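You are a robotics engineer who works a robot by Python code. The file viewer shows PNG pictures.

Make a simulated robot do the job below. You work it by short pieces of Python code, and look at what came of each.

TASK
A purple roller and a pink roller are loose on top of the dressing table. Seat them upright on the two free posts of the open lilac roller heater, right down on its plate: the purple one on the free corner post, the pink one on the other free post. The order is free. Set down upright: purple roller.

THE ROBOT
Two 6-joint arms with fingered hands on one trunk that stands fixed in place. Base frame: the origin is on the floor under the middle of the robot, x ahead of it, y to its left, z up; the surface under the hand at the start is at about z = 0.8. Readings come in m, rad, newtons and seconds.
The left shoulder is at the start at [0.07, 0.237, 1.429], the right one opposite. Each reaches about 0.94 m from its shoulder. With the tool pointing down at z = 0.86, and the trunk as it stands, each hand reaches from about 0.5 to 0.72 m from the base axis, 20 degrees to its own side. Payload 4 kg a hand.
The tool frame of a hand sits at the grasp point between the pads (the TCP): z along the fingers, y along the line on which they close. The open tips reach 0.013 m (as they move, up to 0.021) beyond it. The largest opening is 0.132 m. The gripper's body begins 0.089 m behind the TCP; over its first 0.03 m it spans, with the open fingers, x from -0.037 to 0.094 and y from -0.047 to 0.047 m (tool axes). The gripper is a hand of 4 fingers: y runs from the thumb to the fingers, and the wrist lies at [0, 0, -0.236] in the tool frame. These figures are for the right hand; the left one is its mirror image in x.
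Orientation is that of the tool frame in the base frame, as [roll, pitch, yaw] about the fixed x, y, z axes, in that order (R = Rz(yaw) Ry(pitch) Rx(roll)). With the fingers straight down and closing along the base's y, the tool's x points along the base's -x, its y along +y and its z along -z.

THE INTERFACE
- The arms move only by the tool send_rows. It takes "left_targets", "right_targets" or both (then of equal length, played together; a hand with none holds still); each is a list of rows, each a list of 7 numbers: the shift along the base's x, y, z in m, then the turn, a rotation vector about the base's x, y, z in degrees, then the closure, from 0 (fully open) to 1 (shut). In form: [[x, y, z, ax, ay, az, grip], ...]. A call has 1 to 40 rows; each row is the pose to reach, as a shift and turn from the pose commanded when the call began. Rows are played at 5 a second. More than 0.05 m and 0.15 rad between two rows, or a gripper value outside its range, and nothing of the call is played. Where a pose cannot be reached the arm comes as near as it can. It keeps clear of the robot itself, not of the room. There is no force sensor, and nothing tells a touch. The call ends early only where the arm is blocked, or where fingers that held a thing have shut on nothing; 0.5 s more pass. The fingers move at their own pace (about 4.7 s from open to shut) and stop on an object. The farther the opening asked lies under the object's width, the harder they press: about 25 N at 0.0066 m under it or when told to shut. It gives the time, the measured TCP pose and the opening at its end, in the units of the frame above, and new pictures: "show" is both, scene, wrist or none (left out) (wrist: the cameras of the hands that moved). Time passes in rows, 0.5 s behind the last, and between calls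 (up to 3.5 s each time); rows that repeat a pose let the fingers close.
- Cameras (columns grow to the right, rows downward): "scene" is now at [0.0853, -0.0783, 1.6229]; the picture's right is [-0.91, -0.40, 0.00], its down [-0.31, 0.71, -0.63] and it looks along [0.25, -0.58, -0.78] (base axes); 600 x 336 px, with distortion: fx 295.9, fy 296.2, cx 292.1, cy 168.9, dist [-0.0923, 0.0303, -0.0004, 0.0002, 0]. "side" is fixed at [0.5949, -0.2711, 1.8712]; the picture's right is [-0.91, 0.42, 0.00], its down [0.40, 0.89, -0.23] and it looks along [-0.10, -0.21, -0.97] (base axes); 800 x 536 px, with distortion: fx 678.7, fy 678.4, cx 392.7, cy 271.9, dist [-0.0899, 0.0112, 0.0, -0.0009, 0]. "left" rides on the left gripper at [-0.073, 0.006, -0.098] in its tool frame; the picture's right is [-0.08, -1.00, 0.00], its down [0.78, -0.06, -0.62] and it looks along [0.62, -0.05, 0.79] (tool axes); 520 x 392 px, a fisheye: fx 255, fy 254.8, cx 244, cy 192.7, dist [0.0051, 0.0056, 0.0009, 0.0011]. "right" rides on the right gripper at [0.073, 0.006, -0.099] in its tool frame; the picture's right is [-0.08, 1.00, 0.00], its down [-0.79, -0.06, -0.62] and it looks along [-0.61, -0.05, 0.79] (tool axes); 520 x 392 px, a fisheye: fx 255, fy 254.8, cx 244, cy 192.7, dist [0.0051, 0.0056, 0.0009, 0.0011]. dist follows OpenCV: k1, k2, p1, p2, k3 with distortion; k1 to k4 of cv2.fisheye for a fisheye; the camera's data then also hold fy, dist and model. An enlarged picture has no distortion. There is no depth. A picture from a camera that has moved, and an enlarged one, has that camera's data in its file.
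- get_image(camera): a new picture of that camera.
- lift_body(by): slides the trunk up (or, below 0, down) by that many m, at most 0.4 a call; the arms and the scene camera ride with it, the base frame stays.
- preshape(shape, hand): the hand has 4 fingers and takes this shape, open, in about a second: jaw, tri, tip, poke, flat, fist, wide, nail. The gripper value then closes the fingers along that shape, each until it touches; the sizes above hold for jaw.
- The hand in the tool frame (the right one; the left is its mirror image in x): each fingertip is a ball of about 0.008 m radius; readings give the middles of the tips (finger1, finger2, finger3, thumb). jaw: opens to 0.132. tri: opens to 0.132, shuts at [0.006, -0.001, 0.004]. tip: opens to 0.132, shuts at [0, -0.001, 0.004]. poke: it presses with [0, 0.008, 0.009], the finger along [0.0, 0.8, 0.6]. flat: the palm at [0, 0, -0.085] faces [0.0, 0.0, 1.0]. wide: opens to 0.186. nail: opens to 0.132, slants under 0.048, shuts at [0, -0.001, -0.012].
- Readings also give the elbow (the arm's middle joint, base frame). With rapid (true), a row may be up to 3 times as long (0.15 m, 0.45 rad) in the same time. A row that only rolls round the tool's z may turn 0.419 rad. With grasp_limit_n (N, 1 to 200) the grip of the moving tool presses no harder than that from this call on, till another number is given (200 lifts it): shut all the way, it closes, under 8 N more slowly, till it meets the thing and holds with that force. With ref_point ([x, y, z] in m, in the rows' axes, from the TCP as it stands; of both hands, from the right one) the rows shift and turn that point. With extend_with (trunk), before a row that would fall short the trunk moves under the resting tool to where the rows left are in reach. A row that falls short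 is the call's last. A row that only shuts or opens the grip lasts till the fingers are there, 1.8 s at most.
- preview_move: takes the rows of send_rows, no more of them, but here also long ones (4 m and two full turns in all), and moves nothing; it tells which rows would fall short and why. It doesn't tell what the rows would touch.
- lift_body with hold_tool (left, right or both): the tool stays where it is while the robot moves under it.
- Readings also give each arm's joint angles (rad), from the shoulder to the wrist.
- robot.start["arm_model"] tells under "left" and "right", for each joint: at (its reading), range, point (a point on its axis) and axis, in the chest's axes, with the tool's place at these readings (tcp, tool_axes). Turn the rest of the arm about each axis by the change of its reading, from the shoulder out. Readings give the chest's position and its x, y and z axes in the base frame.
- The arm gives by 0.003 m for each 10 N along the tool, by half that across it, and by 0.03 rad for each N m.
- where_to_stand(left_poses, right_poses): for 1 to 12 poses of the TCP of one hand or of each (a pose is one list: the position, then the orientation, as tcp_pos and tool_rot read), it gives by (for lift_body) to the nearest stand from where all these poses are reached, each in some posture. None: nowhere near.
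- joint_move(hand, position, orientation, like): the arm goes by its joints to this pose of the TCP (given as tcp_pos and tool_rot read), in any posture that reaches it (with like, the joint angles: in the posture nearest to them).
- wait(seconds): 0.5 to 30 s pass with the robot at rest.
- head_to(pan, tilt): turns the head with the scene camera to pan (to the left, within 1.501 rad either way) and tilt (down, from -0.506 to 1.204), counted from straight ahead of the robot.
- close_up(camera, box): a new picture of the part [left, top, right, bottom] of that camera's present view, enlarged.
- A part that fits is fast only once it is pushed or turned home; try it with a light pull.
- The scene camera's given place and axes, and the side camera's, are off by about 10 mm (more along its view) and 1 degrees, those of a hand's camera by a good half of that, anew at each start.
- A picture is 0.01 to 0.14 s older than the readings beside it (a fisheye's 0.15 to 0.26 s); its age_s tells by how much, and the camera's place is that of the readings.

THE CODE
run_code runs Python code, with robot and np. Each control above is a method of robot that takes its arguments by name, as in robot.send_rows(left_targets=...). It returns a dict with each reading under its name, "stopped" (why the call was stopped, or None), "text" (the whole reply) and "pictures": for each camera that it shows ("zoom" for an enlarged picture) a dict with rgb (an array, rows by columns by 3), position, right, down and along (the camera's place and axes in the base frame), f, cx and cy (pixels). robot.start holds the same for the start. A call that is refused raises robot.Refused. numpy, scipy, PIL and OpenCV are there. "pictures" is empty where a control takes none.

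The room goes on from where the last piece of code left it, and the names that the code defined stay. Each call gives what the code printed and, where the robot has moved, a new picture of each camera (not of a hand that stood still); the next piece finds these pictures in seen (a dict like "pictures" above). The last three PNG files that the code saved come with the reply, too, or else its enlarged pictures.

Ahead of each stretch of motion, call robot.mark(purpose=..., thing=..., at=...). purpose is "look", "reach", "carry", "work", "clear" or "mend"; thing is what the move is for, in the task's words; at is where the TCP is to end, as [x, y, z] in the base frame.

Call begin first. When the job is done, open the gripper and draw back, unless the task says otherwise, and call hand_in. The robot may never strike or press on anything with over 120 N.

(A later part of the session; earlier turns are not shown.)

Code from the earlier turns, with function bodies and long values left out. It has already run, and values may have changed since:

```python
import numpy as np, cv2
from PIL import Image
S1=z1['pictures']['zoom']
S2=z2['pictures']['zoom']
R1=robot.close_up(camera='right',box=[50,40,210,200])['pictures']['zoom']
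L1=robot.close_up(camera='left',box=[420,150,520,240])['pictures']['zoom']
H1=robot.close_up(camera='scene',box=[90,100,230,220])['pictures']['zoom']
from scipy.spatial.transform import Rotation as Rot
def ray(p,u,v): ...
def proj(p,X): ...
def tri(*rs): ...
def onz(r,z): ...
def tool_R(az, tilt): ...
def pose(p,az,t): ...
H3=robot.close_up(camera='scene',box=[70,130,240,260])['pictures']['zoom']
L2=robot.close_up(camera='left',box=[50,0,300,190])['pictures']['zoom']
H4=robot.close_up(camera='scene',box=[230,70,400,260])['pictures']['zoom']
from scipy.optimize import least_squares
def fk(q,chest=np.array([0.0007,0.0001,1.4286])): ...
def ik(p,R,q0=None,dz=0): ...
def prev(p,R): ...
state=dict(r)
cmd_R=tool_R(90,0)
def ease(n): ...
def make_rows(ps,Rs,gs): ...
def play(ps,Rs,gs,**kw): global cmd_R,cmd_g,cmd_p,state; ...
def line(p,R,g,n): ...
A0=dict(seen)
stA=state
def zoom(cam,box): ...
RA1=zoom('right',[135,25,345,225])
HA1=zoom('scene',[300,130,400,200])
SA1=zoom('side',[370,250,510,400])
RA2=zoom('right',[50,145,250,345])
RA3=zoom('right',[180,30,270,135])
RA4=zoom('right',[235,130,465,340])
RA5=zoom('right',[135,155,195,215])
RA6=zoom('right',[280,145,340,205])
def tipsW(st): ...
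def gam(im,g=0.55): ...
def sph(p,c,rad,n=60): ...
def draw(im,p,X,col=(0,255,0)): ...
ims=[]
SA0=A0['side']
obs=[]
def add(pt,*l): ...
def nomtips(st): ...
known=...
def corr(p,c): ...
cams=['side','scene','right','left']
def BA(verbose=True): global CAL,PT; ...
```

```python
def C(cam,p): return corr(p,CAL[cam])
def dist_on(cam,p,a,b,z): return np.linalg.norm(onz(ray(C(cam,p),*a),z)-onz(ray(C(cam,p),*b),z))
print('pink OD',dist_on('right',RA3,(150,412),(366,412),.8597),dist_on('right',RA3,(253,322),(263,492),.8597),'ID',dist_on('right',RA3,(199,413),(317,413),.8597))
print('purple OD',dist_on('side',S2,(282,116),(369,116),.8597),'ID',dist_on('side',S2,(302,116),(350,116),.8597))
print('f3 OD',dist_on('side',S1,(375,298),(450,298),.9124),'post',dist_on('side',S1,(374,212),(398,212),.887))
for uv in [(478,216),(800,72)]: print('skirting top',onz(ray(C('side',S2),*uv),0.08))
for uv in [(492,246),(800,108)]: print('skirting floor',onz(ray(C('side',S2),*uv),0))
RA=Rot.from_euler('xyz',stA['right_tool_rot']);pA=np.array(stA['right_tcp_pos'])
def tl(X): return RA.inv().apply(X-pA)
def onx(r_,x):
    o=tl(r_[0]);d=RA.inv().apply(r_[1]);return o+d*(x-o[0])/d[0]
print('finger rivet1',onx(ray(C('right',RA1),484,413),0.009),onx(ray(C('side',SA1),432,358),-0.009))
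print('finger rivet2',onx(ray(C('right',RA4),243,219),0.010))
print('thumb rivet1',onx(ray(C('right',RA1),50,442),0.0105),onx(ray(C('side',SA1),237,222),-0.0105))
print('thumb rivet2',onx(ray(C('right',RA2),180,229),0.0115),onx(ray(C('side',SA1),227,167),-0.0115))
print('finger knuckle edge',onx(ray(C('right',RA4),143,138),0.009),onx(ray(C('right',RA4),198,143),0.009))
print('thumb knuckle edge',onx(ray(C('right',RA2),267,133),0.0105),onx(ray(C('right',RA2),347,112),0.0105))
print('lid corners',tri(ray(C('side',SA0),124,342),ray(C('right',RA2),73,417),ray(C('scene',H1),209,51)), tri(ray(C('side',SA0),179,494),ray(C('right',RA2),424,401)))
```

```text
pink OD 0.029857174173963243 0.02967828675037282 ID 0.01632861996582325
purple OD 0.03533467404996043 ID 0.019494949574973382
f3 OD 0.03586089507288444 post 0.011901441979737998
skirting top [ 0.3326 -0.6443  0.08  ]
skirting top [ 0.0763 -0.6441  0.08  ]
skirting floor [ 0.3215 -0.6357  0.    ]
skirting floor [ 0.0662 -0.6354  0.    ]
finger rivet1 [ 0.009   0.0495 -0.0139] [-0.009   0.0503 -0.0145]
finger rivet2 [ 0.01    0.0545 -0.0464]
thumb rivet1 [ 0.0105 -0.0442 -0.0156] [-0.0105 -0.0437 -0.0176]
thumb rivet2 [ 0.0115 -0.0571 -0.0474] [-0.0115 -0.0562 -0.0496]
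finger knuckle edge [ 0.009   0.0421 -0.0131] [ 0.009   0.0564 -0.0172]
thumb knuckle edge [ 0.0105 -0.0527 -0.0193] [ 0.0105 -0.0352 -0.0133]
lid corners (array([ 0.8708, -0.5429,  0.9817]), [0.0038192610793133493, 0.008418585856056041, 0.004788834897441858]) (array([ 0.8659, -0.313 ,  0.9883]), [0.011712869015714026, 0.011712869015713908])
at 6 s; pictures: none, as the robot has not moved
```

```python
ZT=0.9124
def cyl_dist(P,c,rad,zt):
    dr=np.linalg.norm(P[:,:2]-c[:2],axis=1)-rad;dz=P[:,2]-zt
    return np.where(dz<=0,dr,np.where(dr<=0,dz,np.hypot(dr,dz)))
def clear(post,az,t,d,w,others,fs=38,ts=20):
    R=tool_R(az,t);c=np.array([*PT[post][:2],ZT-d]);s=np.linspace(0,0.023,12)[:,None];out=[]
    for sg,rad,sl in((1,.008,fs),(-1,.0096,ts)):
        L=np.array([0,sg*(w/2+rad),0])+s*np.array([0,sg*np.sin(np.radians(sl)),-np.cos(np.radians(sl))])
        P=R.apply(L)+c;rr=rad+s[:,0]/0.023*0.002
        out.append(min((round(float((cyl_dist(P,PT[n],r_,ZT)-rr).min())*1000,1),n) for n,r_ in others))
    P=R.apply(np.array([[.023,.102,-.016],[-.023,.102,-.016]]))+c
    out.append(min((round(float((cyl_dist(P,PT[n],r_,ZT)-.008).min())*1000,1),n) for n,r_ in others))
    return out
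base=[(n,.018) for n in('f3','f4','b1','b2','b3','b4')]
for post,w,oth in(('p2',.030,base),('p1',.036,base+[('p2',.015)])):
  for t in (22,27):
    for az in (25,35,45,115,120,125,130,135):
        R=tool_R(az,t);p=np.array([*PT[post][:2],ZT-.008])-R.apply([0,0,.0045])
        q,e,pts=ik(p,R,q0=[.7,.4,0,.8,.5,-1.2,-2])
        print(post,'tilt',t,'az',az,clear(post,az,t,.008,w+.008,oth),'elbow q',round(q[3],2),'q7',round(q[6],2),'err',round(e,4),'wrist y',round(pts[5][1],3))
```

```text
p2 tilt 22 az 25 [(2.8, 'b2'), (37.4, 'f3'), (7.5, 'b3')] elbow q 0.48 q7 -0.51 err 0.0 wrist y -0.371
p2 tilt 22 az 35 [(5.4, 'b3'), (40.8, 'f3'), (-6.1, 'b4')] elbow q 0.64 q7 -0.71 err 0.0 wrist y -0.379
p2 tilt 22 az 45 [(1.9, 'f3'), (43.4, 'f3'), (-21.9, 'b4')] elbow q 0.73 q7 -0.91 err 0.0 wrist y -0.389
p2 tilt 22 az 115 [(-1.3, 'f3'), (18.1, 'b1'), (11.7, 'f4')] elbow q 0.54 q7 -2.44 err 0.0 wrist y -0.491
p2 tilt 22 az 120 [(1.5, 'f3'), (15.9, 'b1'), (17.7, 'f4')] elbow q 0.44 q7 -2.57 err 0.0 wrist y -0.498
p2 tilt 22 az 125 [(4.1, 'f3'), (13.9, 'b1'), (24.7, 'f4')] elbow q 0.18 q7 -2.76 err 0.0001 wrist y -0.505
p2 tilt 22 az 130 [(6.4, 'f3'), (12.1, 'b1'), (32.2, 'f4')] elbow q 0.18 q7 -2.85 err 0.0054 wrist y -0.508
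p2 tilt 22 az 135 [(8.7, 'f3'), (10.7, 'b1'), (39.9, 'f4')] elbow q 0.18 q7 -2.94 err 0.0109 wrist y -0.511
p2 tilt 27 az 25 [(3.5, 'b2'), (36.8, 'f3'), (7.5, 'b3')] elbow q 0.58 q7 -0.46 err 0.0 wrist y -0.354
p2 tilt 27 az 35 [(5.0, 'b3'), (40.6, 'f3'), (-6.6, 'b4')] elbow q 0.74 q7 -0.66 err 0.0 wrist y -0.364
p2 tilt 27 az 45 [(0.7, 'f3'), (43.4, 'f3'), (-22.1, 'b4')] elbow q 0.83 q7 -0.86 err 0.0 wrist y -0.376
p2 tilt 27 az 115 [(-0.7, 'f3'), (18.7, 'b1'), (13.8, 'f4')] elbow q 0.64 q7 -2.46 err 0.0 wrist y -0.499
p2 tilt 27 az 120 [(1.9, 'f3'), (16.4, 'b1'), (19.9, 'f4')] elbow q 0.54 q7 -2.6 err 0.0 wrist y -0.508
p2 tilt 27 az 125 [(4.2, 'f3'), (14.3, 'b1'), (26.9, 'f4')] elbow q 0.4 q7 -2.75 err 0.0 wrist y -0.516
p2 tilt 27 az 130 [(6.4, 'f3'), (12.5, 'b1'), (34.4, 'f4')] elbow q 0.18 q7 -2.93 err 0.0027 wrist y -0.522
p2 tilt 27 az 135 [(8.7, 'f3'), (10.8, 'b1'), (42.0, 'f4')] elbow q 0.2 q7 -3.0 err 0.0094 wrist y -0.524
p1 tilt 22 az 25 [(1.9, 'b1'), (42.7, 'p2'), (7.8, 'b2')] elbow q 0.18 q7 -0.55 err 0.0022 wrist y -0.418
p1 tilt 22 az 35 [(2.8, 'b2'), (46.2, 'p2'), (-6.3, 'b3')] elbow q 0.46 q7 -0.77 err 0.0 wrist y -0.427
p1 tilt 22 az 45 [(4.7, 'b2'), (49.0, 'p2'), (-21.7, 'b3')] elbow q 0.59 q7 -0.97 err 0.0 wrist y -0.437
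p1 tilt 22 az 115 [(0.5, 'p2'), (21.9, 'b1'), (11.8, 'f3')] elbow q 0.18 q7 -2.63 err 0.0062 wrist y -0.535
p1 tilt 22 az 120 [(3.4, 'p2'), (19.2, 'b1'), (17.8, 'f3')] elbow q 0.18 q7 -2.72 err 0.0111 wrist y -0.539
p1 tilt 22 az 125 [(6.0, 'p2'), (16.4, 'b1'), (24.9, 'f3')] elbow q 0.18 q7 -2.82 err 0.0163 wrist y -0.542
p1 tilt 22 az 130 [(8.6, 'p2'), (13.7, 'b1'), (32.3, 'f3')] elbow q 0.18 q7 -2.9 err 0.0216 wrist y -0.545
p1 tilt 22 az 135 [(11.1, 'p2'), (10.9, 'b1'), (40.0, 'f3')] elbow q 0.18 q7 -2.99 err 0.0271 wrist y -0.547
p1 tilt 27 az 25 [(2.5, 'b2'), (42.2, 'p2'), (7.9, 'b2')] elbow q 0.42 q7 -0.51 err 0.0 wrist y -0.402
p1 tilt 27 az 35 [(2.3, 'b2'), (46.1, 'p2'), (-6.8, 'b3')] elbow q 0.62 q7 -0.72 err 0.0 wrist y -0.411
p1 tilt 27 az 45 [(4.2, 'p2'), (49.0, 'p2'), (-21.8, 'b3')] elbow q 0.72 q7 -0.92 err 0.0 wrist y -0.423
p1 tilt 27 az 115 [(1.0, 'p2'), (21.9, 'b1'), (13.9, 'f3')] elbow q 0.18 q7 -2.71 err 0.0007 wrist y -0.547
p1 tilt 27 az 120 [(3.6, 'p2'), (19.2, 'b1'), (20.0, 'f3')] elbow q 0.18 q7 -2.81 err 0.0068 wrist y -0.551
p1 tilt 27 az 125 [(6.0, 'p2'), (16.4, 'b1'), (27.0, 'f3')] elbow q 0.18 q7 -2.89 err 0.0132 wrist y -0.554
p1 tilt 27 az 130 [(8.6, 'p2'), (13.7, 'b1'), (34.5, 'f3')] elbow q 0.18 q7 -2.98 err 0.0197 wrist y -0.557
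p1 tilt 27 az 135 [(11.1, 'p2'), (10.9, 'b1'), (42.1, 'f3')] elbow q 0.27 q7 -3.0 err 0.0273 wrist y -0.557
at 6 s; pictures: none, as the robot has not moved
```

```python
print('nozzle end',tri(ray(C('left',L2),212,445),ray(C('right',RA4),468,393)))
print('nozzle base',tri(ray(C('left',L2),186,310),ray(C('right',RA4),402,372)))
print('glass',tri(ray(C('scene',H3),285,190),ray(C('left',L2),421,242)))
for z in (0.8,0.85,0.9,0.95,1.0): print(z,'steamer side',onz(ray(C('left',L2),362,240),z),'shoulder',onz(ray(C('left',L2),285,240),z),'top',onz(ray(C('left',L2),166,250),z),'nozzle edge',onz(ray(C('left',L2),250,440),z))
```

```text
nozzle end (array([0.655 , 0.3491, 1.0233]), [2.8194553170349416e-05, 2.819455317049802e-05])
nozzle base (array([0.7171, 0.354 , 0.9991]), [0.0010586837152462096, 0.0010586837152463213])
glass (array([0.7453, 0.24  , 0.8824]), [0.000875956267976374, 0.000875956267976481])
0.8 steamer side [0.7366 0.2958 0.8   ] shoulder [0.7317 0.3668 0.8   ] top [0.7162 0.4796 0.8   ] nozzle edge [0.5061 0.4543 0.8   ]
0.85 steamer side [0.7407 0.2883 0.85  ] shoulder [0.7364 0.3499 0.85  ] top [0.7229 0.4478 0.85  ] nozzle edge [0.5405 0.4259 0.85  ]
0.9 steamer side [0.7447 0.2807 0.9   ] shoulder [0.7411 0.333  0.9   ] top [0.7296 0.4161 0.9   ] nozzle edge [0.575  0.3974 0.9   ]
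0.95 steamer side [0.7487 0.2732 0.95  ] shoulder [0.7457 0.3161 0.95  ] top [0.7363 0.3843 0.95  ] nozzle edge [0.6094 0.369  0.95  ]
1.0 steamer side [0.7527 0.2657 1.    ] shoulder [0.7504 0.2992 1.    ] top [0.7431 0.3525 1.    ] nozzle edge [0.6438 0.3406 1.    ]
at 6 s; pictures: none, as the robot has not moved
```

```python
Rg=tool_R(124,23)
grasp=np.array([*PT['pink'][:2],PT['pink'][2]-0.010])-Rg.apply([0,0,.0045])
robot.mark(purpose='reach',thing='pink roller',at=[float(x) for x in grasp])
z0=state['chest position'][2]
res=robot.lift_body(by=-0.04,hold_tool='left');print(res['text'])
DZ=res['chest position'][2]-z0
cmd_p=np.array(res['right_tcp_pos'],float);state=res
path=line(grasp,Rg,0.68,6)
print(robot.preview_move(right_targets=make_rows(*path))['text'])
res=play(*path)
stB=state
RB1=zoom('right',[170,90,310,230]);HB1=zoom('scene',[340,195,420,265]);SB1=zoom('side',[370,270,490,390])
```

```text
time: 7.3
left_tcp_pos: [0.6997, 0.237, 1.0745]
left_tool_rot: [3.141, -0.002, 3.14]
left_grip_width: 0.1318
left_shape: jaw
left_fingertips: [[-0.0229, 0.0739, 0.0047], [-0.0001, 0.0745, 0.0047], [0.0233, 0.0731, 0.0043], [-0.0004, -0.0757, 0.0041]]
left_joint angles: [0.927, 0.0, 0.0, 1.072, 0.0, -1.998, 1.571]
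left_elbow: [0.3729, 0.2351, 1.1967]
right_tcp_pos: [0.4942, -0.4004, 0.8639]
right_tool_rot: [-3.141, 0.385, -2.616]
right_grip_width: 0.0591
right_shape: tip
right_fingertips: [[0.0232, 0.1032, -0.012], [0.0001, 0.0365, 0.0045], [-0.0224, 0.1029, -0.0117], [-0.0004, -0.0388, 0.0045]]
right_joint angles: [-0.093, 0.651, 0.0, 1.71, 0.817, -1.243, -2.039]
right_elbow: [0.076, -0.4558, 1.1039]
trunk travel left (down, up): [-0.871, 0.069]
chest position: [0.0004, 0.0002, 1.3881]
chest axes: [[1.0, 0.0, -0.0004], [0.0, 1.0, 0.0001], [0.0004, -0.0001, 1.0]]
head pan, tilt: [-0.298, 0.848]
every row is in reach
right fingertips at the last pose, as now bent (base frame): [[0.405, -0.34, 0.856], [0.465, -0.379, 0.849], [0.44, -0.316, 0.874], [0.507, -0.442, 0.85]]
stopped: None | t 8.8
tcp [0.4838, -0.4105, 0.8545] cmd [ 0.4846 -0.4119  0.8538] rot err [ 0.184  -0.123  -0.0684]
width 0.0405 tips [[0.0233, 0.0996, -0.0102], [0.0001, 0.0292, 0.005], [-0.0229, 0.1007, -0.0102], [-0.0001, -0.031, 0.0042]] q [-0.129, 0.693, 0.0, 1.677, 0.902, -1.175, -2.142] chest [0.0004, 0.0002, 1.3893]
at 9 s; pictures: scene, right, side, 042_zoom.png, 043_zoom.png, 044_zoom.png
```

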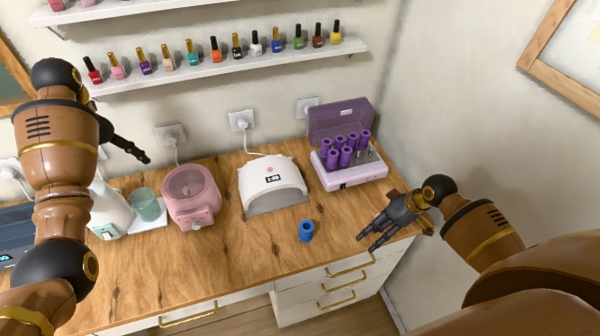

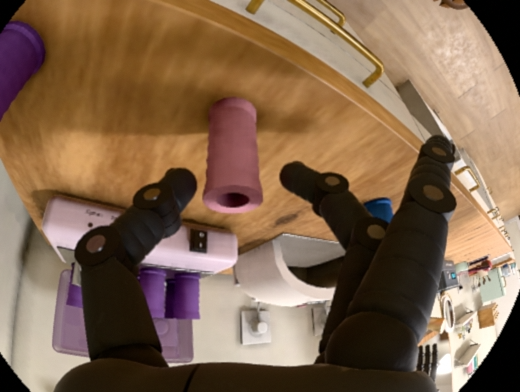

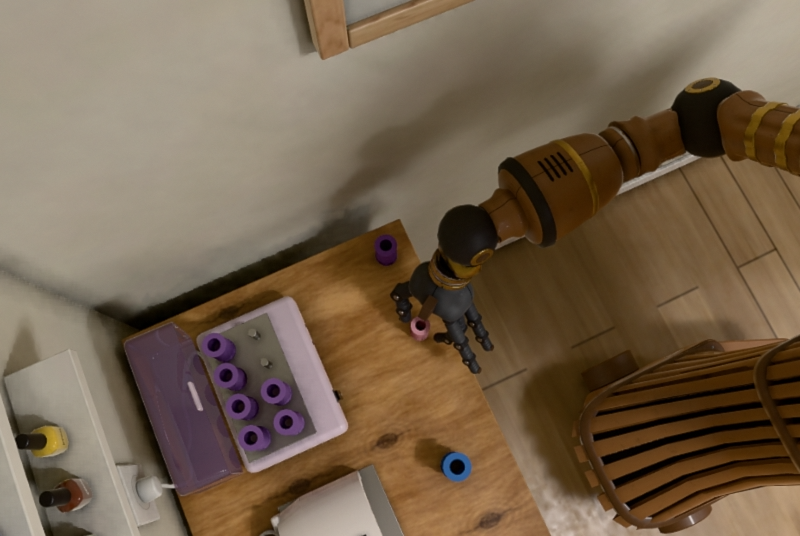

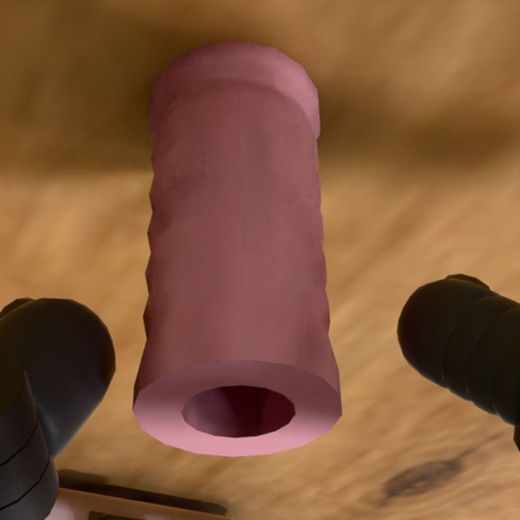

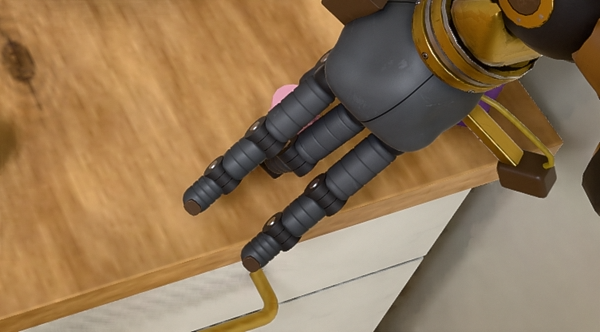

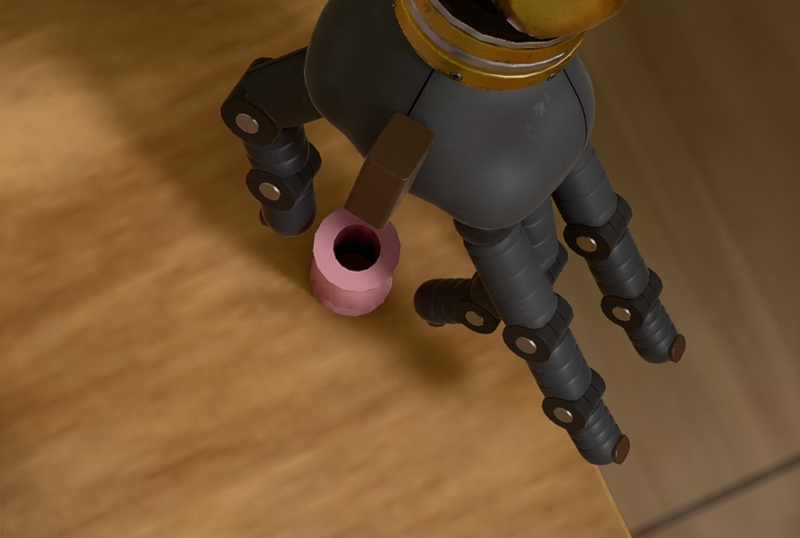

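```python
def toolf(st,X): return Rot.from_euler('xyz',st['right_tool_rot']).inv().apply(X-np.array(st['right_tcp_pos']))
def circ(c,rad,ax=(0,0,1.),n=90):
    ax=np.array(ax,float);ax/=np.linalg.norm(ax);a=np.cross(ax,[1.,0,0]);a/=np.linalg.norm(a);b=np.cross(ax,a);t=np.linspace(0,2*np.pi,n)
    return np.array(c)+rad*(np.outer(np.cos(t),a)+np.outer(np.sin(t),b))
add('pink',('right',RB1,238,409),('side',SB1,357,248))
tb=tipsW(stB)
known+=[('right',RB1,tb[1],453,332,5),('right',RB1,tb[3],50,360,5),('side',SB1,tb[1],438,301,2.5),('side',SB1,tb[3],288,207,2.5)]
BA()
top=tri(ray(C('right',RB1),238,409),ray(C('side',SB1),357,248));f_=tri(ray(C('right',RB1),453,332),ray(C('side',SB1),438,301));t_=tri(ray(C('right',RB1),50,360),ray(C('side',SB1),288,207))
print(top,f_,t_);print(toolf(stB,f_[0]),toolf(stB,t_[0]))
u=(f_[0]-t_[0]);u/=np.linalg.norm(u);mid=(f_[0]-.008*u+t_[0]+.0096*u)/2
print('roller top - pad mid',top[0]-mid,' by readings',PT['pink']-(tb[1]-.008*u+tb[3]+.0096*u)/2)
im=gam(RB1['rgb'],.7).copy();p=C('right',RB1)
for z in (0,-.0615): draw(im,p,circ(PT['pink']+[0,0,z],.015))
draw(im,p,circ(PT['pink'],.0082));draw(im,p,sph(p,tb[1],.008));draw(im,p,sph(p,tb[3],.0096))
Image.fromarray(im).save('ov.png')
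```

```text
side [ 0.0049 -0.0059 -0.0032  0.0095 -0.0068  0.002 ] [0.0061 0.006  0.0027 0.0059 0.0059 0.0035]
scene [-0.0011 -0.0001  0.0039 -0.0033  0.0156  0.0068] [0.0044 0.0053 0.0016 0.0055 0.0042 0.0016]
right [ 0.0032 -0.0005 -0.0007 -0.0043  0.001   0.0051] [0.0006 0.0006 0.0009 0.0035 0.0034 0.0014]
left [ 0.0039  0.0074 -0.0025 -0.0076 -0.0047  0.0076] [0.0045 0.0053 0.0061 0.0111 0.0058 0.0063]
b1 [ 0.7737 -0.5016  0.913 ] [0.0009 0.0011 0.0012]
b2 [ 0.7736 -0.4538  0.9129] [0.0009 0.0011 0.0012]
b3 [ 0.7743 -0.4059  0.9128] [0.0008 0.0009 0.0012]
b4 [ 0.7743 -0.3583  0.9129] [0.0008 0.0009 0.0012]
blue [ 0.5255 -0.2004  0.8607] [0.0011 0.0012 0.001 ]
c1 [ 0.6922 -0.5282  0.8511] [0.001  0.0009 0.0009]
c2 [ 0.694  -0.3305  0.8511] [0.0008 0.0008 0.001 ]
corner [ 0.4375 -0.5957  0.8027] [0.0013 0.0018 0.0026]
f3 [ 0.7207 -0.4059  0.9128] [0.0007 0.0008 0.0011]
f4 [ 0.7209 -0.3581  0.9127] [0.0007 0.0008 0.0011]
heat [ 0.6471 -0.459   0.8318] [0.0009 0.0008 0.0009]
p1 [ 0.7198 -0.5014  0.8872] [0.0009 0.001  0.0014]
p2 [ 0.7201 -0.4537  0.8872] [0.0009 0.001  0.0014]
pink [ 0.4863 -0.4113  0.8603] [0.0006 0.0005 0.0006]
purple [ 0.4824 -0.5481  0.8597] [0.001  0.0013 0.002 ]
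ready [ 0.6468 -0.4888  0.832 ] [0.0009 0.0008 0.0009]
rms 0.5353269910909131
  big scene c1 [-0.872   1.6197]
  big right [ 0.4766 -0.3651  0.8985] [ 1.5864 -1.1732]
(array([ 0.4871, -0.411 ,  0.86  ]), [3.927183326389986e-05, 3.927183326405486e-05]) (array([ 0.4691, -0.3847,  0.8499]), [0.0005179111907424313, 0.000517911190742443]) (array([ 0.5016, -0.4347,  0.8505]), [0.00029569521349749736, 0.0002956952134975898])
[-0.0002  0.0296  0.0052] [ 0.0004 -0.03    0.0041]
roller top - pad mid [ 0.0022 -0.002   0.0098]  by readings [ 0.0009 -0.0018  0.0101]
at 9 s; pictures: ov.png
```

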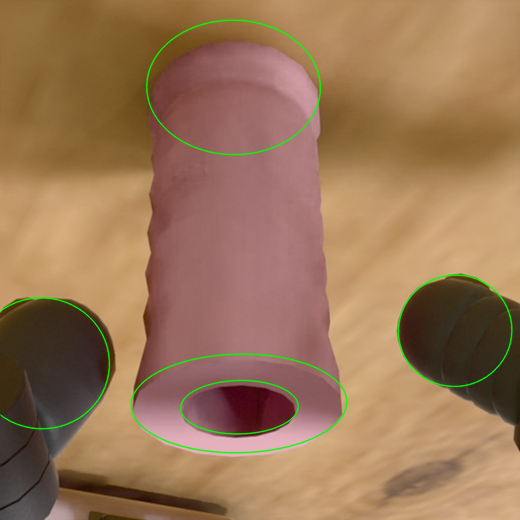

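```python
g2=cmd_p+np.array([0.0018,-0.0021,0.0015])
robot.mark(purpose='reach',thing='pink roller',at=[float(x) for x in g2])
res=play([cmd_p*.4+g2*.6,g2,g2],[cmd_R]*3,[0.70,0.72,1.0],grasp_limit_n=8)
stC=state
RC1=zoom('right',[170,90,310,230]);SC1=zoom('side',[370,270,490,390])
```

```text
stopped: None | t 10.8
tcp [0.4876, -0.4133, 0.855] cmd [ 0.4864 -0.414   0.8553] rot err [ 0.184  -0.123  -0.0684]
width 0.0239 tips [[0.0225, 0.0941, -0.0054], [-0.0004, 0.0188, 0.0057], [-0.0227, 0.0942, -0.0056], [0.0004, -0.0205, 0.0031]] q [-0.12, 0.695, 0.0, 1.669, 0.908, -1.178, -2.147] chest [0.0004, 0.0001, 1.3893]
at 11 s; pictures: scene, right, side, 047_zoom.png, 048_zoom.png
```

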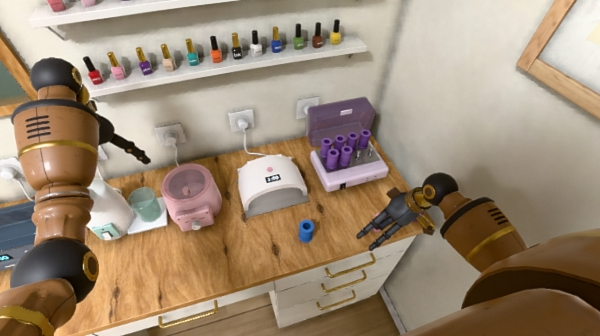

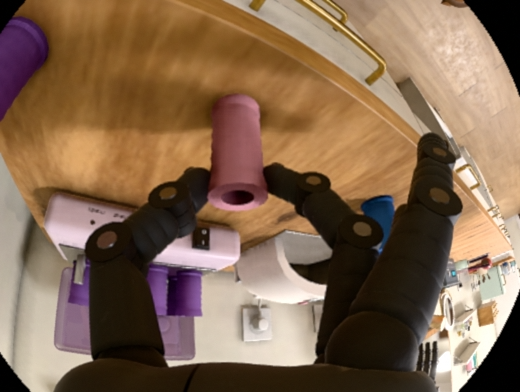

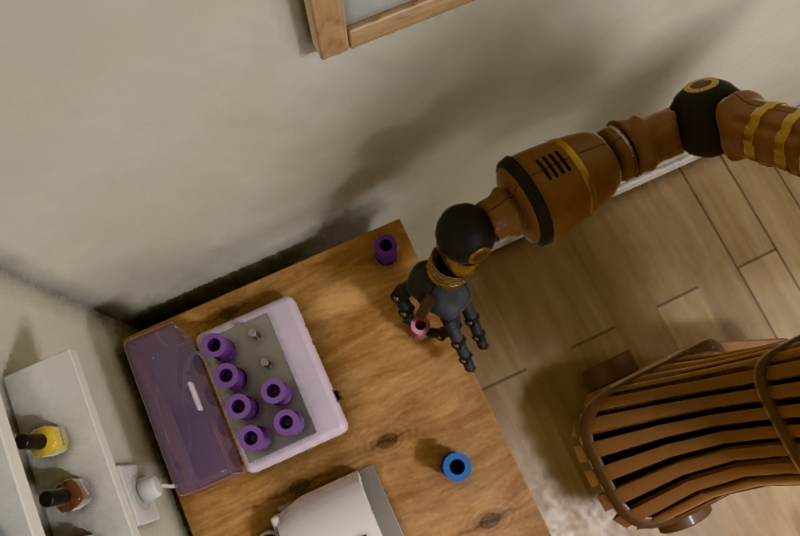

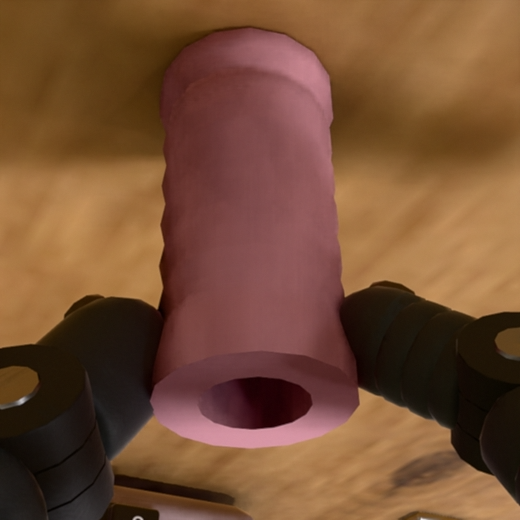

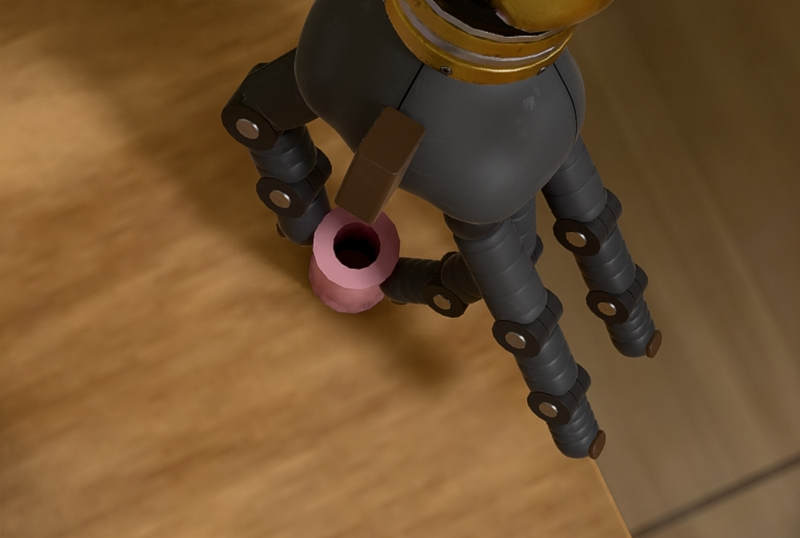

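```python
def onxs(st,r_,x):
    R=Rot.from_euler('xyz',st['right_tool_rot']);o=toolf(st,r_[0]);d=R.inv().apply(r_[1]);return o+d*(x-o[0])/d[0]
kf=onxs(stC,ray(C('right',RC1),511,342),.009);kt=onxs(stC,ray(C('right',RC1),12,387),.0105);print(kf,kt)
kf[0]=kt[0]=0
def clear2(p,R,others,w,kf,kt,w0,idle):
    out=[];s=np.linspace(0,1,12)[:,None];dw=(w-w0)/2
    for a,b,rad in(([0,w/2+.008,.005],kf+[0,dw*.7,0],.008),([0,-w/2-.0096,.0035],kt-[0,dw*.7,0],.0096)):
        P=R.apply(np.array(a)*(1-s)+b*s)+p;rr=rad+s[:,0]*.002
        out.append(min((round(float((cyl_dist(P,PT[n],r_,zt)-rr).min())*1000,1),n) for n,r_,zt in others))
    P=R.apply(np.array(idle))+p
    out.append(min((round(float((cyl_dist(P,PT[n],r_,zt)-.008).min())*1000,1),n) for n,r_,zt in others))
    return out
base3=[(n,.018,.9129) for n in('f3','f4','b1','b2','b3','b4')]
dzs=0.8511-0.8040
for az in (122,124,126,128,130,132,135):
    R=tool_R(az,23);p=np.array([*PT['p2'][:2],0])-R.apply([0,0,.0045]);p[2]=cmd_p[2]+dzs
    q,e,pts=ik(p,R,q0=[.7,.4,0,.8,.5,-1.2,-2],dz=-0.0393)
    print(az,[clear2(p,R,base3,w,kf,kt,.024,[[.0225,.094,-.0054],[-.0225,.094,-.0054]]) for w in (.024,.036)],q.round(2),round(e,4))
def fit_roller(pics,X0,H=None,rad=None,fixax=False):
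    # pics: list of (picture, kind, [(u,v)...]); kind: top / bore / bottom rim points
    def model(x):
        ax=np.array([x[3],x[4],1.]);ax/=np.linalg.norm(ax);return x[:3],ax,(H or x[5]),(rad or x[6]),x[7]
    def f(x):
        c,ax,h,ro,ri=model(x);rs=[]
        for p,kind,uv in pics:
            cc,rr={'top':(c,ro),'bore':(c,ri),'bottom':(c-ax*h,ro)}[kind]
            U=proj(p,circ(cc,rr,ax,200)).astype(np.float64);A=U[:-1];B=U[1:]-A
            for w in uv:
                w=np.array(w,float);t=np.clip(((w-A)*B).sum(1)/(B*B).sum(1),0,1);d=w-(A+B*t[:,None]);i=np.argmin((d*d).sum(1))
                rs.append((B[i,0]*d[i,1]-B[i,1]*d[i,0])/np.linalg.norm(B[i])/1.5)
        rs+=list((x-X0)/np.array([.02,.02,.02]+[1e-4 if fixax else .2]*2+[.005,.001,.001]))
        return np.array(rs)
    s=least_squares(f,X0,x_scale=[.001]*3+[.02]*2+[.001]*3);c,ax,h,ro,ri=model(s.x)
    print('top',c,'bottom',c-ax*h,'axis deg',np.degrees(ax[:2]),'h',round(h,4),'ro',round(ro,4),'ri',round(ri,4),'rms',round(float(np.sqrt((s.fun**2).mean())),2))
    return c,ax,h,ro
o=fit_roller([(C('right',RB1),'top',[(133,408),(342,410),(238,456),(236,361),(160,440),(310,441),(300,369),(170,370)]),(C('right',RB1),'bore',[(181,411),(296,409),(238,385),(238,437)]),
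 (C('right',RB1),'bottom',[(235,40),(203,46),(272,46),(170,62),(303,65)]),(C('side',SB1),'top',[(313,247),(401,247),(357,289),(327,278),(387,278)]),(C('side',SB1),'bore',[(333,248),(381,246),(357,271)]),(C('side',SB1),'bottom',[(352,317),(325,307),(379,306)])],np.r_[PT['pink'],0,0,.056,.015,.008],fixax=True)
```

```text
[ 0.009   0.0339 -0.0098] [ 0.0105 -0.0283 -0.0143]
122 [[(3.9, 'f3'), (18.6, 'b2'), (11.2, 'f4')], [(2.6, 'f3'), (16.2, 'b1'), (11.2, 'f4')]] [ 0.79  0.42  0.    0.63  0.62 -1.23 -2.54] 0.0
124 [[(5.0, 'f3'), (17.8, 'b2'), (14.4, 'f4')], [(3.7, 'f3'), (15.3, 'b1'), (14.4, 'f4')]] [ 0.81  0.42  0.    0.6   0.63 -1.23 -2.59] 0.0
126 [[(6.1, 'f3'), (17.1, 'b2'), (17.7, 'f4')], [(4.7, 'f3'), (14.5, 'b1'), (17.7, 'f4')]] [ 0.83  0.42  0.    0.56  0.63 -1.23 -2.64] 0.0
128 [[(7.1, 'f3'), (16.4, 'b2'), (20.9, 'f4')], [(5.7, 'f3'), (13.7, 'b1'), (20.9, 'f4')]] [ 0.86  0.42  0.    0.52  0.64 -1.23 -2.69] 0.0
130 [[(8.1, 'f3'), (15.6, 'b2'), (24.1, 'f4')], [(6.6, 'f3'), (13.0, 'b1'), (24.1, 'f4')]] [ 0.89  0.42  0.    0.47  0.64 -1.23 -2.75] 0.0
132 [[(9.0, 'f3'), (14.9, 'b2'), (27.3, 'f4')], [(7.4, 'f3'), (12.3, 'b1'), (27.3, 'f4')]] [ 0.92  0.42  0.    0.4   0.64 -1.22 -2.8 ] 0.0
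135 [[(10.3, 'f3'), (13.9, 'b2'), (32.0, 'f4')], [(8.8, 'f3'), (11.4, 'b1'), (32.0, 'f4')]] [ 1.02  0.42  0.    0.22  0.63 -1.17 -2.92] 0.0
top [ 0.4871 -0.4109  0.8605] bottom [ 0.4871 -0.4109  0.802 ] axis deg [ 0.0001 -0.0004] h 0.0585 ro 0.0147 ri 0.0081 rms 0.61
at 11 s; pictures: none, as the robot has not moved
```

```python
def bez(P,R,g,n,gs=None):
    s=ease(n);P=[cmd_p]+[np.array(x,float) for x in P];dv=(R*cmd_R.inv()).as_rotvec()
    ps=[(1-a)**3*P[0]+3*a*(1-a)**2*P[1]+3*a*a*(1-a)*P[2]+a**3*P[3] for a in s]
    return ps,[Rot.from_rotvec(dv*a)*cmd_R for a in s],(gs if gs is not None else [g]*n)
grip_p=cmd_p.copy()
end=cmd_p+np.array([PT['p2'][0]-0.4871,PT['p2'][1]+0.4109,0.900-0.802])
robot.mark(purpose='carry',thing='pink roller',at=[float(x) for x in end])
path=bez([cmd_p+[0,0,0.10],end+[-0.12,0.012,0.025],end],cmd_R,1.0,18)
print(robot.preview_move(right_targets=make_rows(*path))['text'])
res=play(*path);stD=state
RD1=zoom('right',[150,40,330,220]);HD1=zoom('scene',[320,125,410,185]);SD1=zoom('side',[205,305,325,425])
```

```text
every row is in reach
right fingertips at the last pose, as now bent (base frame): [[0.647, -0.391, 0.949], [0.71, -0.439, 0.949], [0.682, -0.367, 0.967], [0.732, -0.473, 0.951]]
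stopped: stopped in row 14 (right hand): the held thing left the tool; the commanded pose is now the measured one | t 13.8
tcp [0.6578, -0.4476, 0.9603] cmd [ 0.7195 -0.4567  0.9533] rot err [-0.0282  0.2868  0.0108]
width 0.0079 tips [[0.0234, 0.1004, -0.0104], [0.0001, 0.011, 0.005], [-0.023, 0.1, -0.0101], [0.0003, -0.0142, 0.003]] q [0.52, 0.543, 0.0, 1.208, 0.754, -1.487, -2.337] chest [0.0016, -0.0002, 1.3891]
at 14 s; pictures: scene, right, side, 052_zoom.png, 053_zoom.png, 054_zoom.png
```

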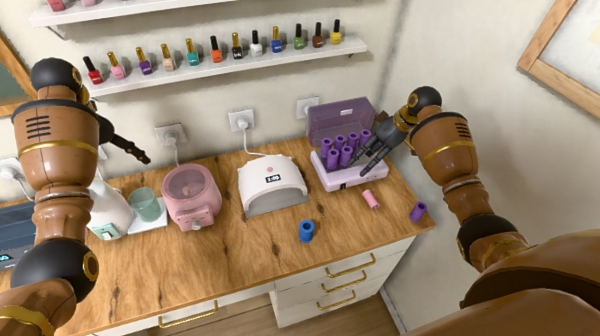

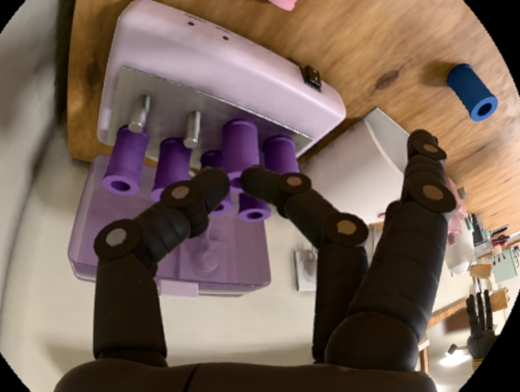

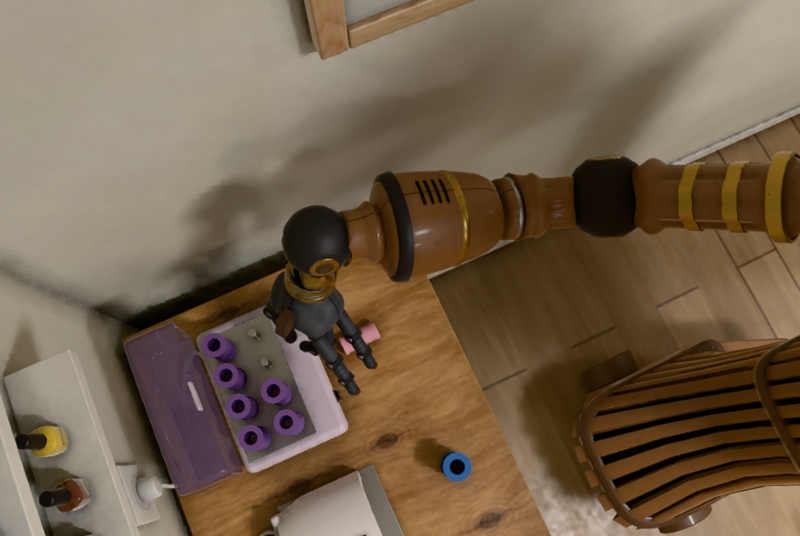

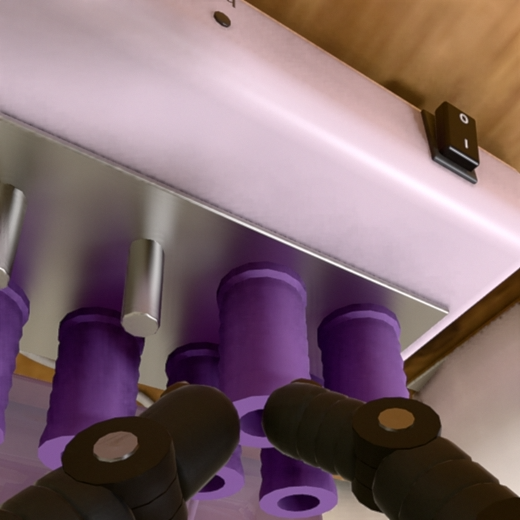

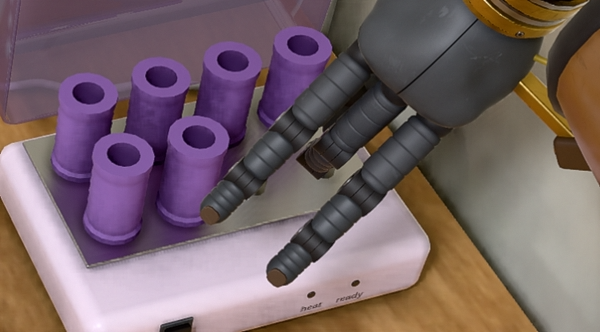

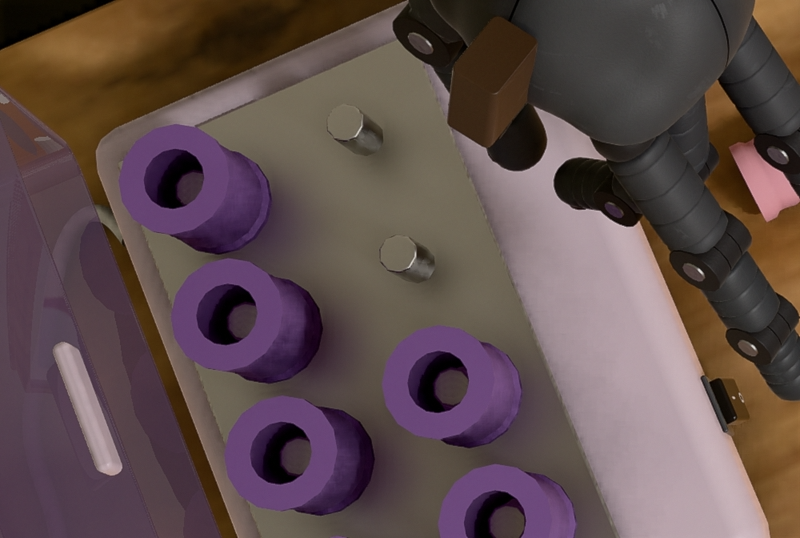

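```python
print(stD['text'])
cmd_p=np.array(stD['right_tcp_pos'],float);cmd_R=Rot.from_euler('xyz',stD['right_tool_rot']);cmd_g=0.94
D0=dict(seen)
HD2=zoom('scene',[345,180,395,218]);SD2=zoom('side',[325,305,395,370]);RD2=zoom('right',[90,50,290,230])
```

```text
time: 13.8
left_tcp_pos: [0.7011, 0.2373, 1.0725]
left_tool_rot: [3.141, -0.003, 3.14]
left_grip_width: 0.1318
left_shape: jaw
left_fingertips: [[-0.0229, 0.0739, 0.0047], [-0.0001, 0.0745, 0.0047], [0.0233, 0.0731, 0.0043], [-0.0004, -0.0757, 0.0041]]
left_joint angles: [0.923, 0.0, 0.0, 1.073, 0.0, -1.997, 1.571]
left_elbow: [0.3729, 0.2351, 1.1967]
right_tcp_pos: [0.6578, -0.4476, 0.9603]
right_tool_rot: [3.139, 0.397, -2.549]
right_grip_width: 0.0079
right_shape: tip
right_fingertips: [[0.0234, 0.1004, -0.0104], [0.0001, 0.011, 0.005], [-0.023, 0.1, -0.0101], [0.0003, -0.0142, 0.003]]
right_joint angles: [0.52, 0.543, 0.0, 1.208, 0.754, -1.487, -2.337]
right_elbow: [0.2507, -0.4216, 1.1406]
right joints allow a turn about the tool's z of: [5.236, -0.524]
trunk travel left (down, up): [-0.871, 0.069]
chest position: [0.0016, -0.0002, 1.3891]
chest axes: [[1.0, 0.0, -0.0013], [0.0, 1.0, -0.0002], [0.0013, 0.0002, 1.0]]
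head pan, tilt: [-0.298, 0.848]
stopped in row 14 (right hand): the held thing left the tool; the commanded pose is now the measured one
at 14 s; pictures: 056_zoom.png, 057_zoom.png, 058_zoom.png
```

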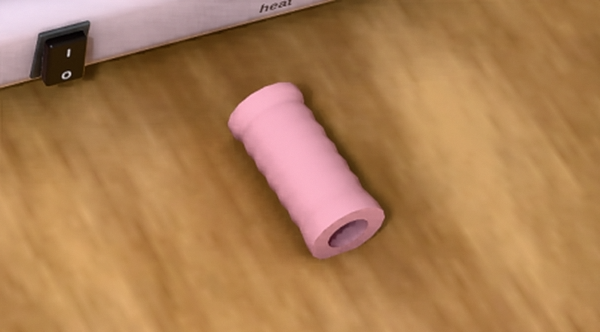

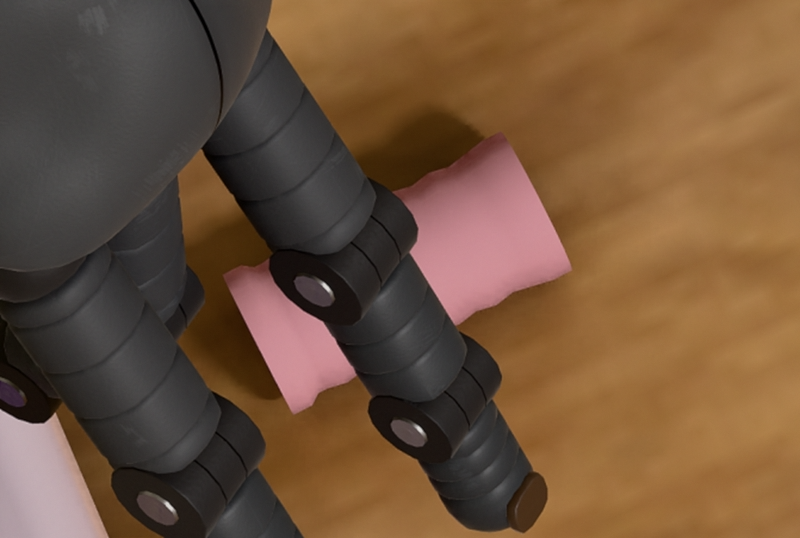

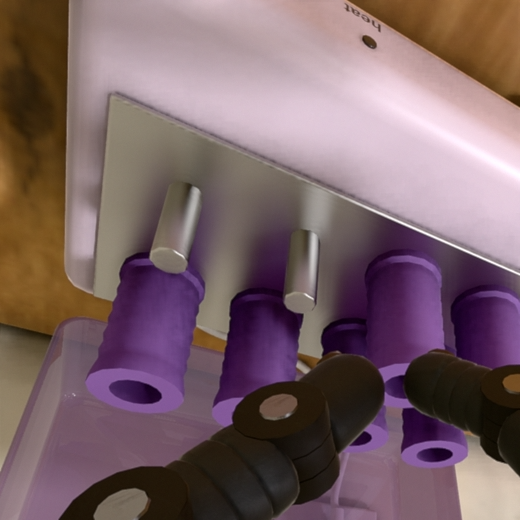

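```python
add('p1',('right',RD2,169,259),('side',SD1,345,122));add('p2',('right',RD2,300,302),('right',RD1,140,324),('side',SD1,397.5,253))
add('b1',('right',RD2,136,392),('side',SD1,174,179),('scene',HD1,302,45));add('b4',('right',RD2,434,454),('scene',HD1,88.5,93))
add('b2',('side',SD1,226.5,314),('scene',HD1,161,76));add('b3',('side',SD1,281,453));add('f3',('side',SD1,438,382),('scene',HD1,198,137));add('f4',('scene',HD1,123,155))
obs[:]=[o for o in obs if not(o[1] is HD1 and o[2]=='b2')];add('b3',('scene',HD1,161,76));add('b2',('scene',HD1,232,61))
add('c1',('right',RD2,109,94));add('c2',('right',RD1,449,313),('scene',HD1,87,266));add('heat',('right',RD2,370,42),('scene',HD1,311,295));add('ready',('scene',HD1,355,283))
add('blue',('right',D0['right'],484,109),('scene',D0['scene'],307,225));add('purple',('scene',D0['scene'],422,206))
def pkey(p): return tuple(np.round(p['position'],4))
def corrW(p,d):
    R=Rot.from_rotvec(d[3:]);q=dict(p);q.update(position=p['position']+d[:3],right=R.apply(p['right']),down=R.apply(p['down']),along=R.apply(p['along']));return q
def BA2(verbose=True):
    global CAL,PT,POSE
    names=sorted({o[2] for o in obs});X0=[tri(*[ray(C(o[0],o[1]),o[3],o[4]) for o in obs if o[2]==n])[0] for n in names]
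    keys=sorted({pkey(o[1]) for o in obs if o[0] in('right','scene')});nk=len(keys);o0=24+6*nk
    def f(x):
        Cc={c:x[6*i:6*i+6] for i,c in enumerate(cams)};D=dict(zip(keys,x[24:o0].reshape(-1,6)));X=dict(zip(names,x[o0:].reshape(-1,3)));rs=[];cache={}
        for c,p,n,u,v,s in obs:
            if id(p) not in cache: cache[id(p)]=corrW(corr(p,Cc[c]),D.get(pkey(p),np.zeros(6)))
            rs+=list((proj(cache[id(p)],X[n])[0]-[u,v])/s)
        for c,p,P,u,v,s in known: rs+=list((proj(corr(p,Cc[c]),P)[0]-[u,v])/s)
        for c in cams:
            k=1 if c in('side','scene') else .6
            rs+=list(Cc[c]/(k*np.array([.007,.007,.012,.012,.012,.012])))
        for k in keys: rs+=list(D[k]/np.array([.0006]*3+[.0012]*3))
        zs=np.array([X[n][2] for n in('f3','f4','b1','b2','b3','b4')]);rs+=list((zs-zs.mean())/.0005)
        rs+=[(X['p1'][2]-X['p2'][2])/.0003,(X['c1'][2]-X['c2'][2])/.0005]
        return np.array(rs)
    s=least_squares(f,np.r_[np.concatenate([CAL[c] for c in cams]),np.zeros(6*nk),np.ravel(X0)],loss='soft_l1',x_scale=0.005,max_nfev=15)
    sd=np.sqrt(np.diag(np.linalg.inv(s.jac.T@s.jac)))
    CAL={c:s.x[6*i:6*i+6] for i,c in enumerate(cams)};PT=dict(zip(names,s.x[o0:].reshape(-1,3)));POSE=dict(zip(keys,s.x[24:o0].reshape(-1,6)))
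    if verbose:
        for i,c in enumerate(cams): print(c,CAL[c],sd[6*i:6*i+6])
        for i,n in enumerate(names): print(n,PT[n],sd[o0+3*i:o0+3+3*i])
        e=s.fun[:2*(len(obs)+len(known))].reshape(-1,2);print('rms',np.sqrt((e**2).mean()))
        for o,ee in zip(obs+known,e):
            if np.abs(ee).max()>1.7: print('  big',o[0],o[2],ee)
BA2()
zc=0.802+0.0145
e1=[onz(ray(C('side',SD2),*uv),zc) for uv in [(502,132),(571,270),(223,274),(293,413)]]
print(e1,np.linalg.norm(e1[0]-e1[1]))
near=(e1[0]+e1[1])/2;far=(e1[2]+e1[3])/2;print('near',near,'far',far,'len',np.linalg.norm(far-near),'azimuth',np.degrees(np.arctan2(*(far-near)[[1,0]])))
print('near tri',tri(ray(C('side',SD2),536.5,201),ray(C('scene',HD2),349,234)))
```

```text
side [ 0.0052 -0.0056 -0.0049  0.0098 -0.0075  0.0017] [0.006  0.0058 0.0029 0.0058 0.0059 0.0033]
scene [-0.0017 -0.0005  0.0034 -0.0031  0.0157  0.0067] [0.0042 0.0049 0.0024 0.0051 0.0042 0.0025]
right [ 0.0033 -0.0003 -0.0016 -0.0033  0.002   0.0018] [0.0006 0.0006 0.001  0.0035 0.0033 0.0024]
left [ 0.0036  0.0067 -0.0026 -0.0075 -0.0044  0.0077] [0.0043 0.0051 0.0061 0.0109 0.0057 0.0062]
b1 [ 0.7745 -0.5016  0.9131] [0.0011 0.001  0.0011]
b2 [ 0.7745 -0.4538  0.9131] [0.001  0.001  0.0012]
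b3 [ 0.775  -0.4059  0.9131] [0.001  0.0009 0.0011]
b4 [ 0.7751 -0.3584  0.9129] [0.001  0.0009 0.0011]
blue [ 0.5261 -0.2001  0.8603] [0.001  0.0012 0.0011]
c1 [ 0.6933 -0.5291  0.8517] [0.0011 0.0009 0.001 ]
c2 [ 0.6944 -0.3303  0.8518] [0.0009 0.0008 0.001 ]
corner [ 0.4378 -0.5963  0.8022] [0.0013 0.0018 0.0027]
f3 [ 0.7212 -0.4058  0.913 ] [0.0008 0.0008 0.0011]
f4 [ 0.7213 -0.358   0.913 ] [0.0009 0.0008 0.0011]
heat [ 0.6475 -0.4591  0.8324] [0.0009 0.0007 0.001 ]
p1 [ 0.7205 -0.5015  0.8873] [0.001  0.0008 0.001 ]
p2 [ 0.7208 -0.4537  0.8874] [0.0009 0.0008 0.001 ]
pink [ 0.487  -0.4114  0.8599] [0.0007 0.0005 0.0008]
purple [ 0.4826 -0.5488  0.8592] [0.001  0.0013 0.002 ]
ready [ 0.6474 -0.4891  0.8325] [0.001  0.0008 0.0011]
rms 0.4935112569633979
  big right c1 [ 2.1486 -0.0957]
[array([ 0.5493, -0.4555,  0.8165]), array([ 0.5482, -0.4256,  0.8165]), array([ 0.6089, -0.4526,  0.8165]), array([ 0.6074, -0.4228,  0.8165])] 0.02982773216676489
near [ 0.5487 -0.4406  0.8165] far [ 0.6082 -0.4377  0.8165] len 0.059487450380311946 azimuth 2.7509656019693174
near tri (array([ 0.5485, -0.4414,  0.8114]), [0.00014983237814141594, 0.0001498323781413097])
at 14 s; pictures: none, as the robot has not moved
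```

```python
axl=(far-near)/np.linalg.norm(far-near);azl=np.degrees(np.arctan2(axl[1],axl[0]))
Rl=Rot.from_rotvec(axl*np.radians(5))*tool_R(90+azl,44)
pinch=near+axl*0.013;pinch[2]=0.8145
end=pinch-Rl.apply([0,0,.0045])+[0,0,0.007]
for nm,v in {'idle1':[.023,.101,-.010],'thumb':[0,-.03,.004],'cam':[.094,0,-.089],'cam-':[.094,-.047,-.089],'palm':[.04,-.047,-.089]}.items(): print(nm,end-[0,0,.007]+Rl.apply(v))
n=14
path=bez([cmd_p+[-0.07,0,-0.01],end+[0,0,0.06],end],Rl,0.68,n,gs=[float(x) for x in np.interp(np.arange(n),[0,6],[0.9,0.68])])
print(robot.preview_move(right_targets=make_rows(*path))['text'])
robot.mark(purpose='mend',thing='pink roller',at=[float(x) for x in end])
res=play(*path);stE=state
RE1=zoom('right',[160,110,320,260]);SE1=zoom('side',[315,290,415,385]);HE1=zoom('scene',[335,170,415,230])
```

```text
idle1 [ 0.5303 -0.3402  0.8178]
thumb [ 0.5628 -0.4698  0.8122]
cam [ 0.4293 -0.4465  0.8165]
cam- [ 0.4316 -0.4932  0.8124]
palm [ 0.4705 -0.4946  0.8497]
every row is in reach
right fingertips at the last pose, as now bent (base frame): [[0.529, -0.341, 0.827], [0.561, -0.431, 0.823], [0.562, -0.342, 0.859], [0.561, -0.453, 0.823]]
stopped: None | t 17.1
tcp [0.5587, -0.4404, 0.8257] cmd [ 0.5586 -0.4404  0.8247] rot err [-0.3532 -0.1451  0.2014]
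width 0.0427 tips [[0.0226, 0.1016, -0.0119], [0.0004, 0.0289, 0.0052], [-0.0228, 0.102, -0.012], [0.0011, -0.0311, 0.0039]] q [-0.12, 0.571, 0.0, 1.485, 0.792, -0.625, -1.761] chest [0.0001, -0.0001, 1.388]
at 17 s; pictures: scene, right, side, 061_zoom.png, 062_zoom.png, 063_zoom.png
```

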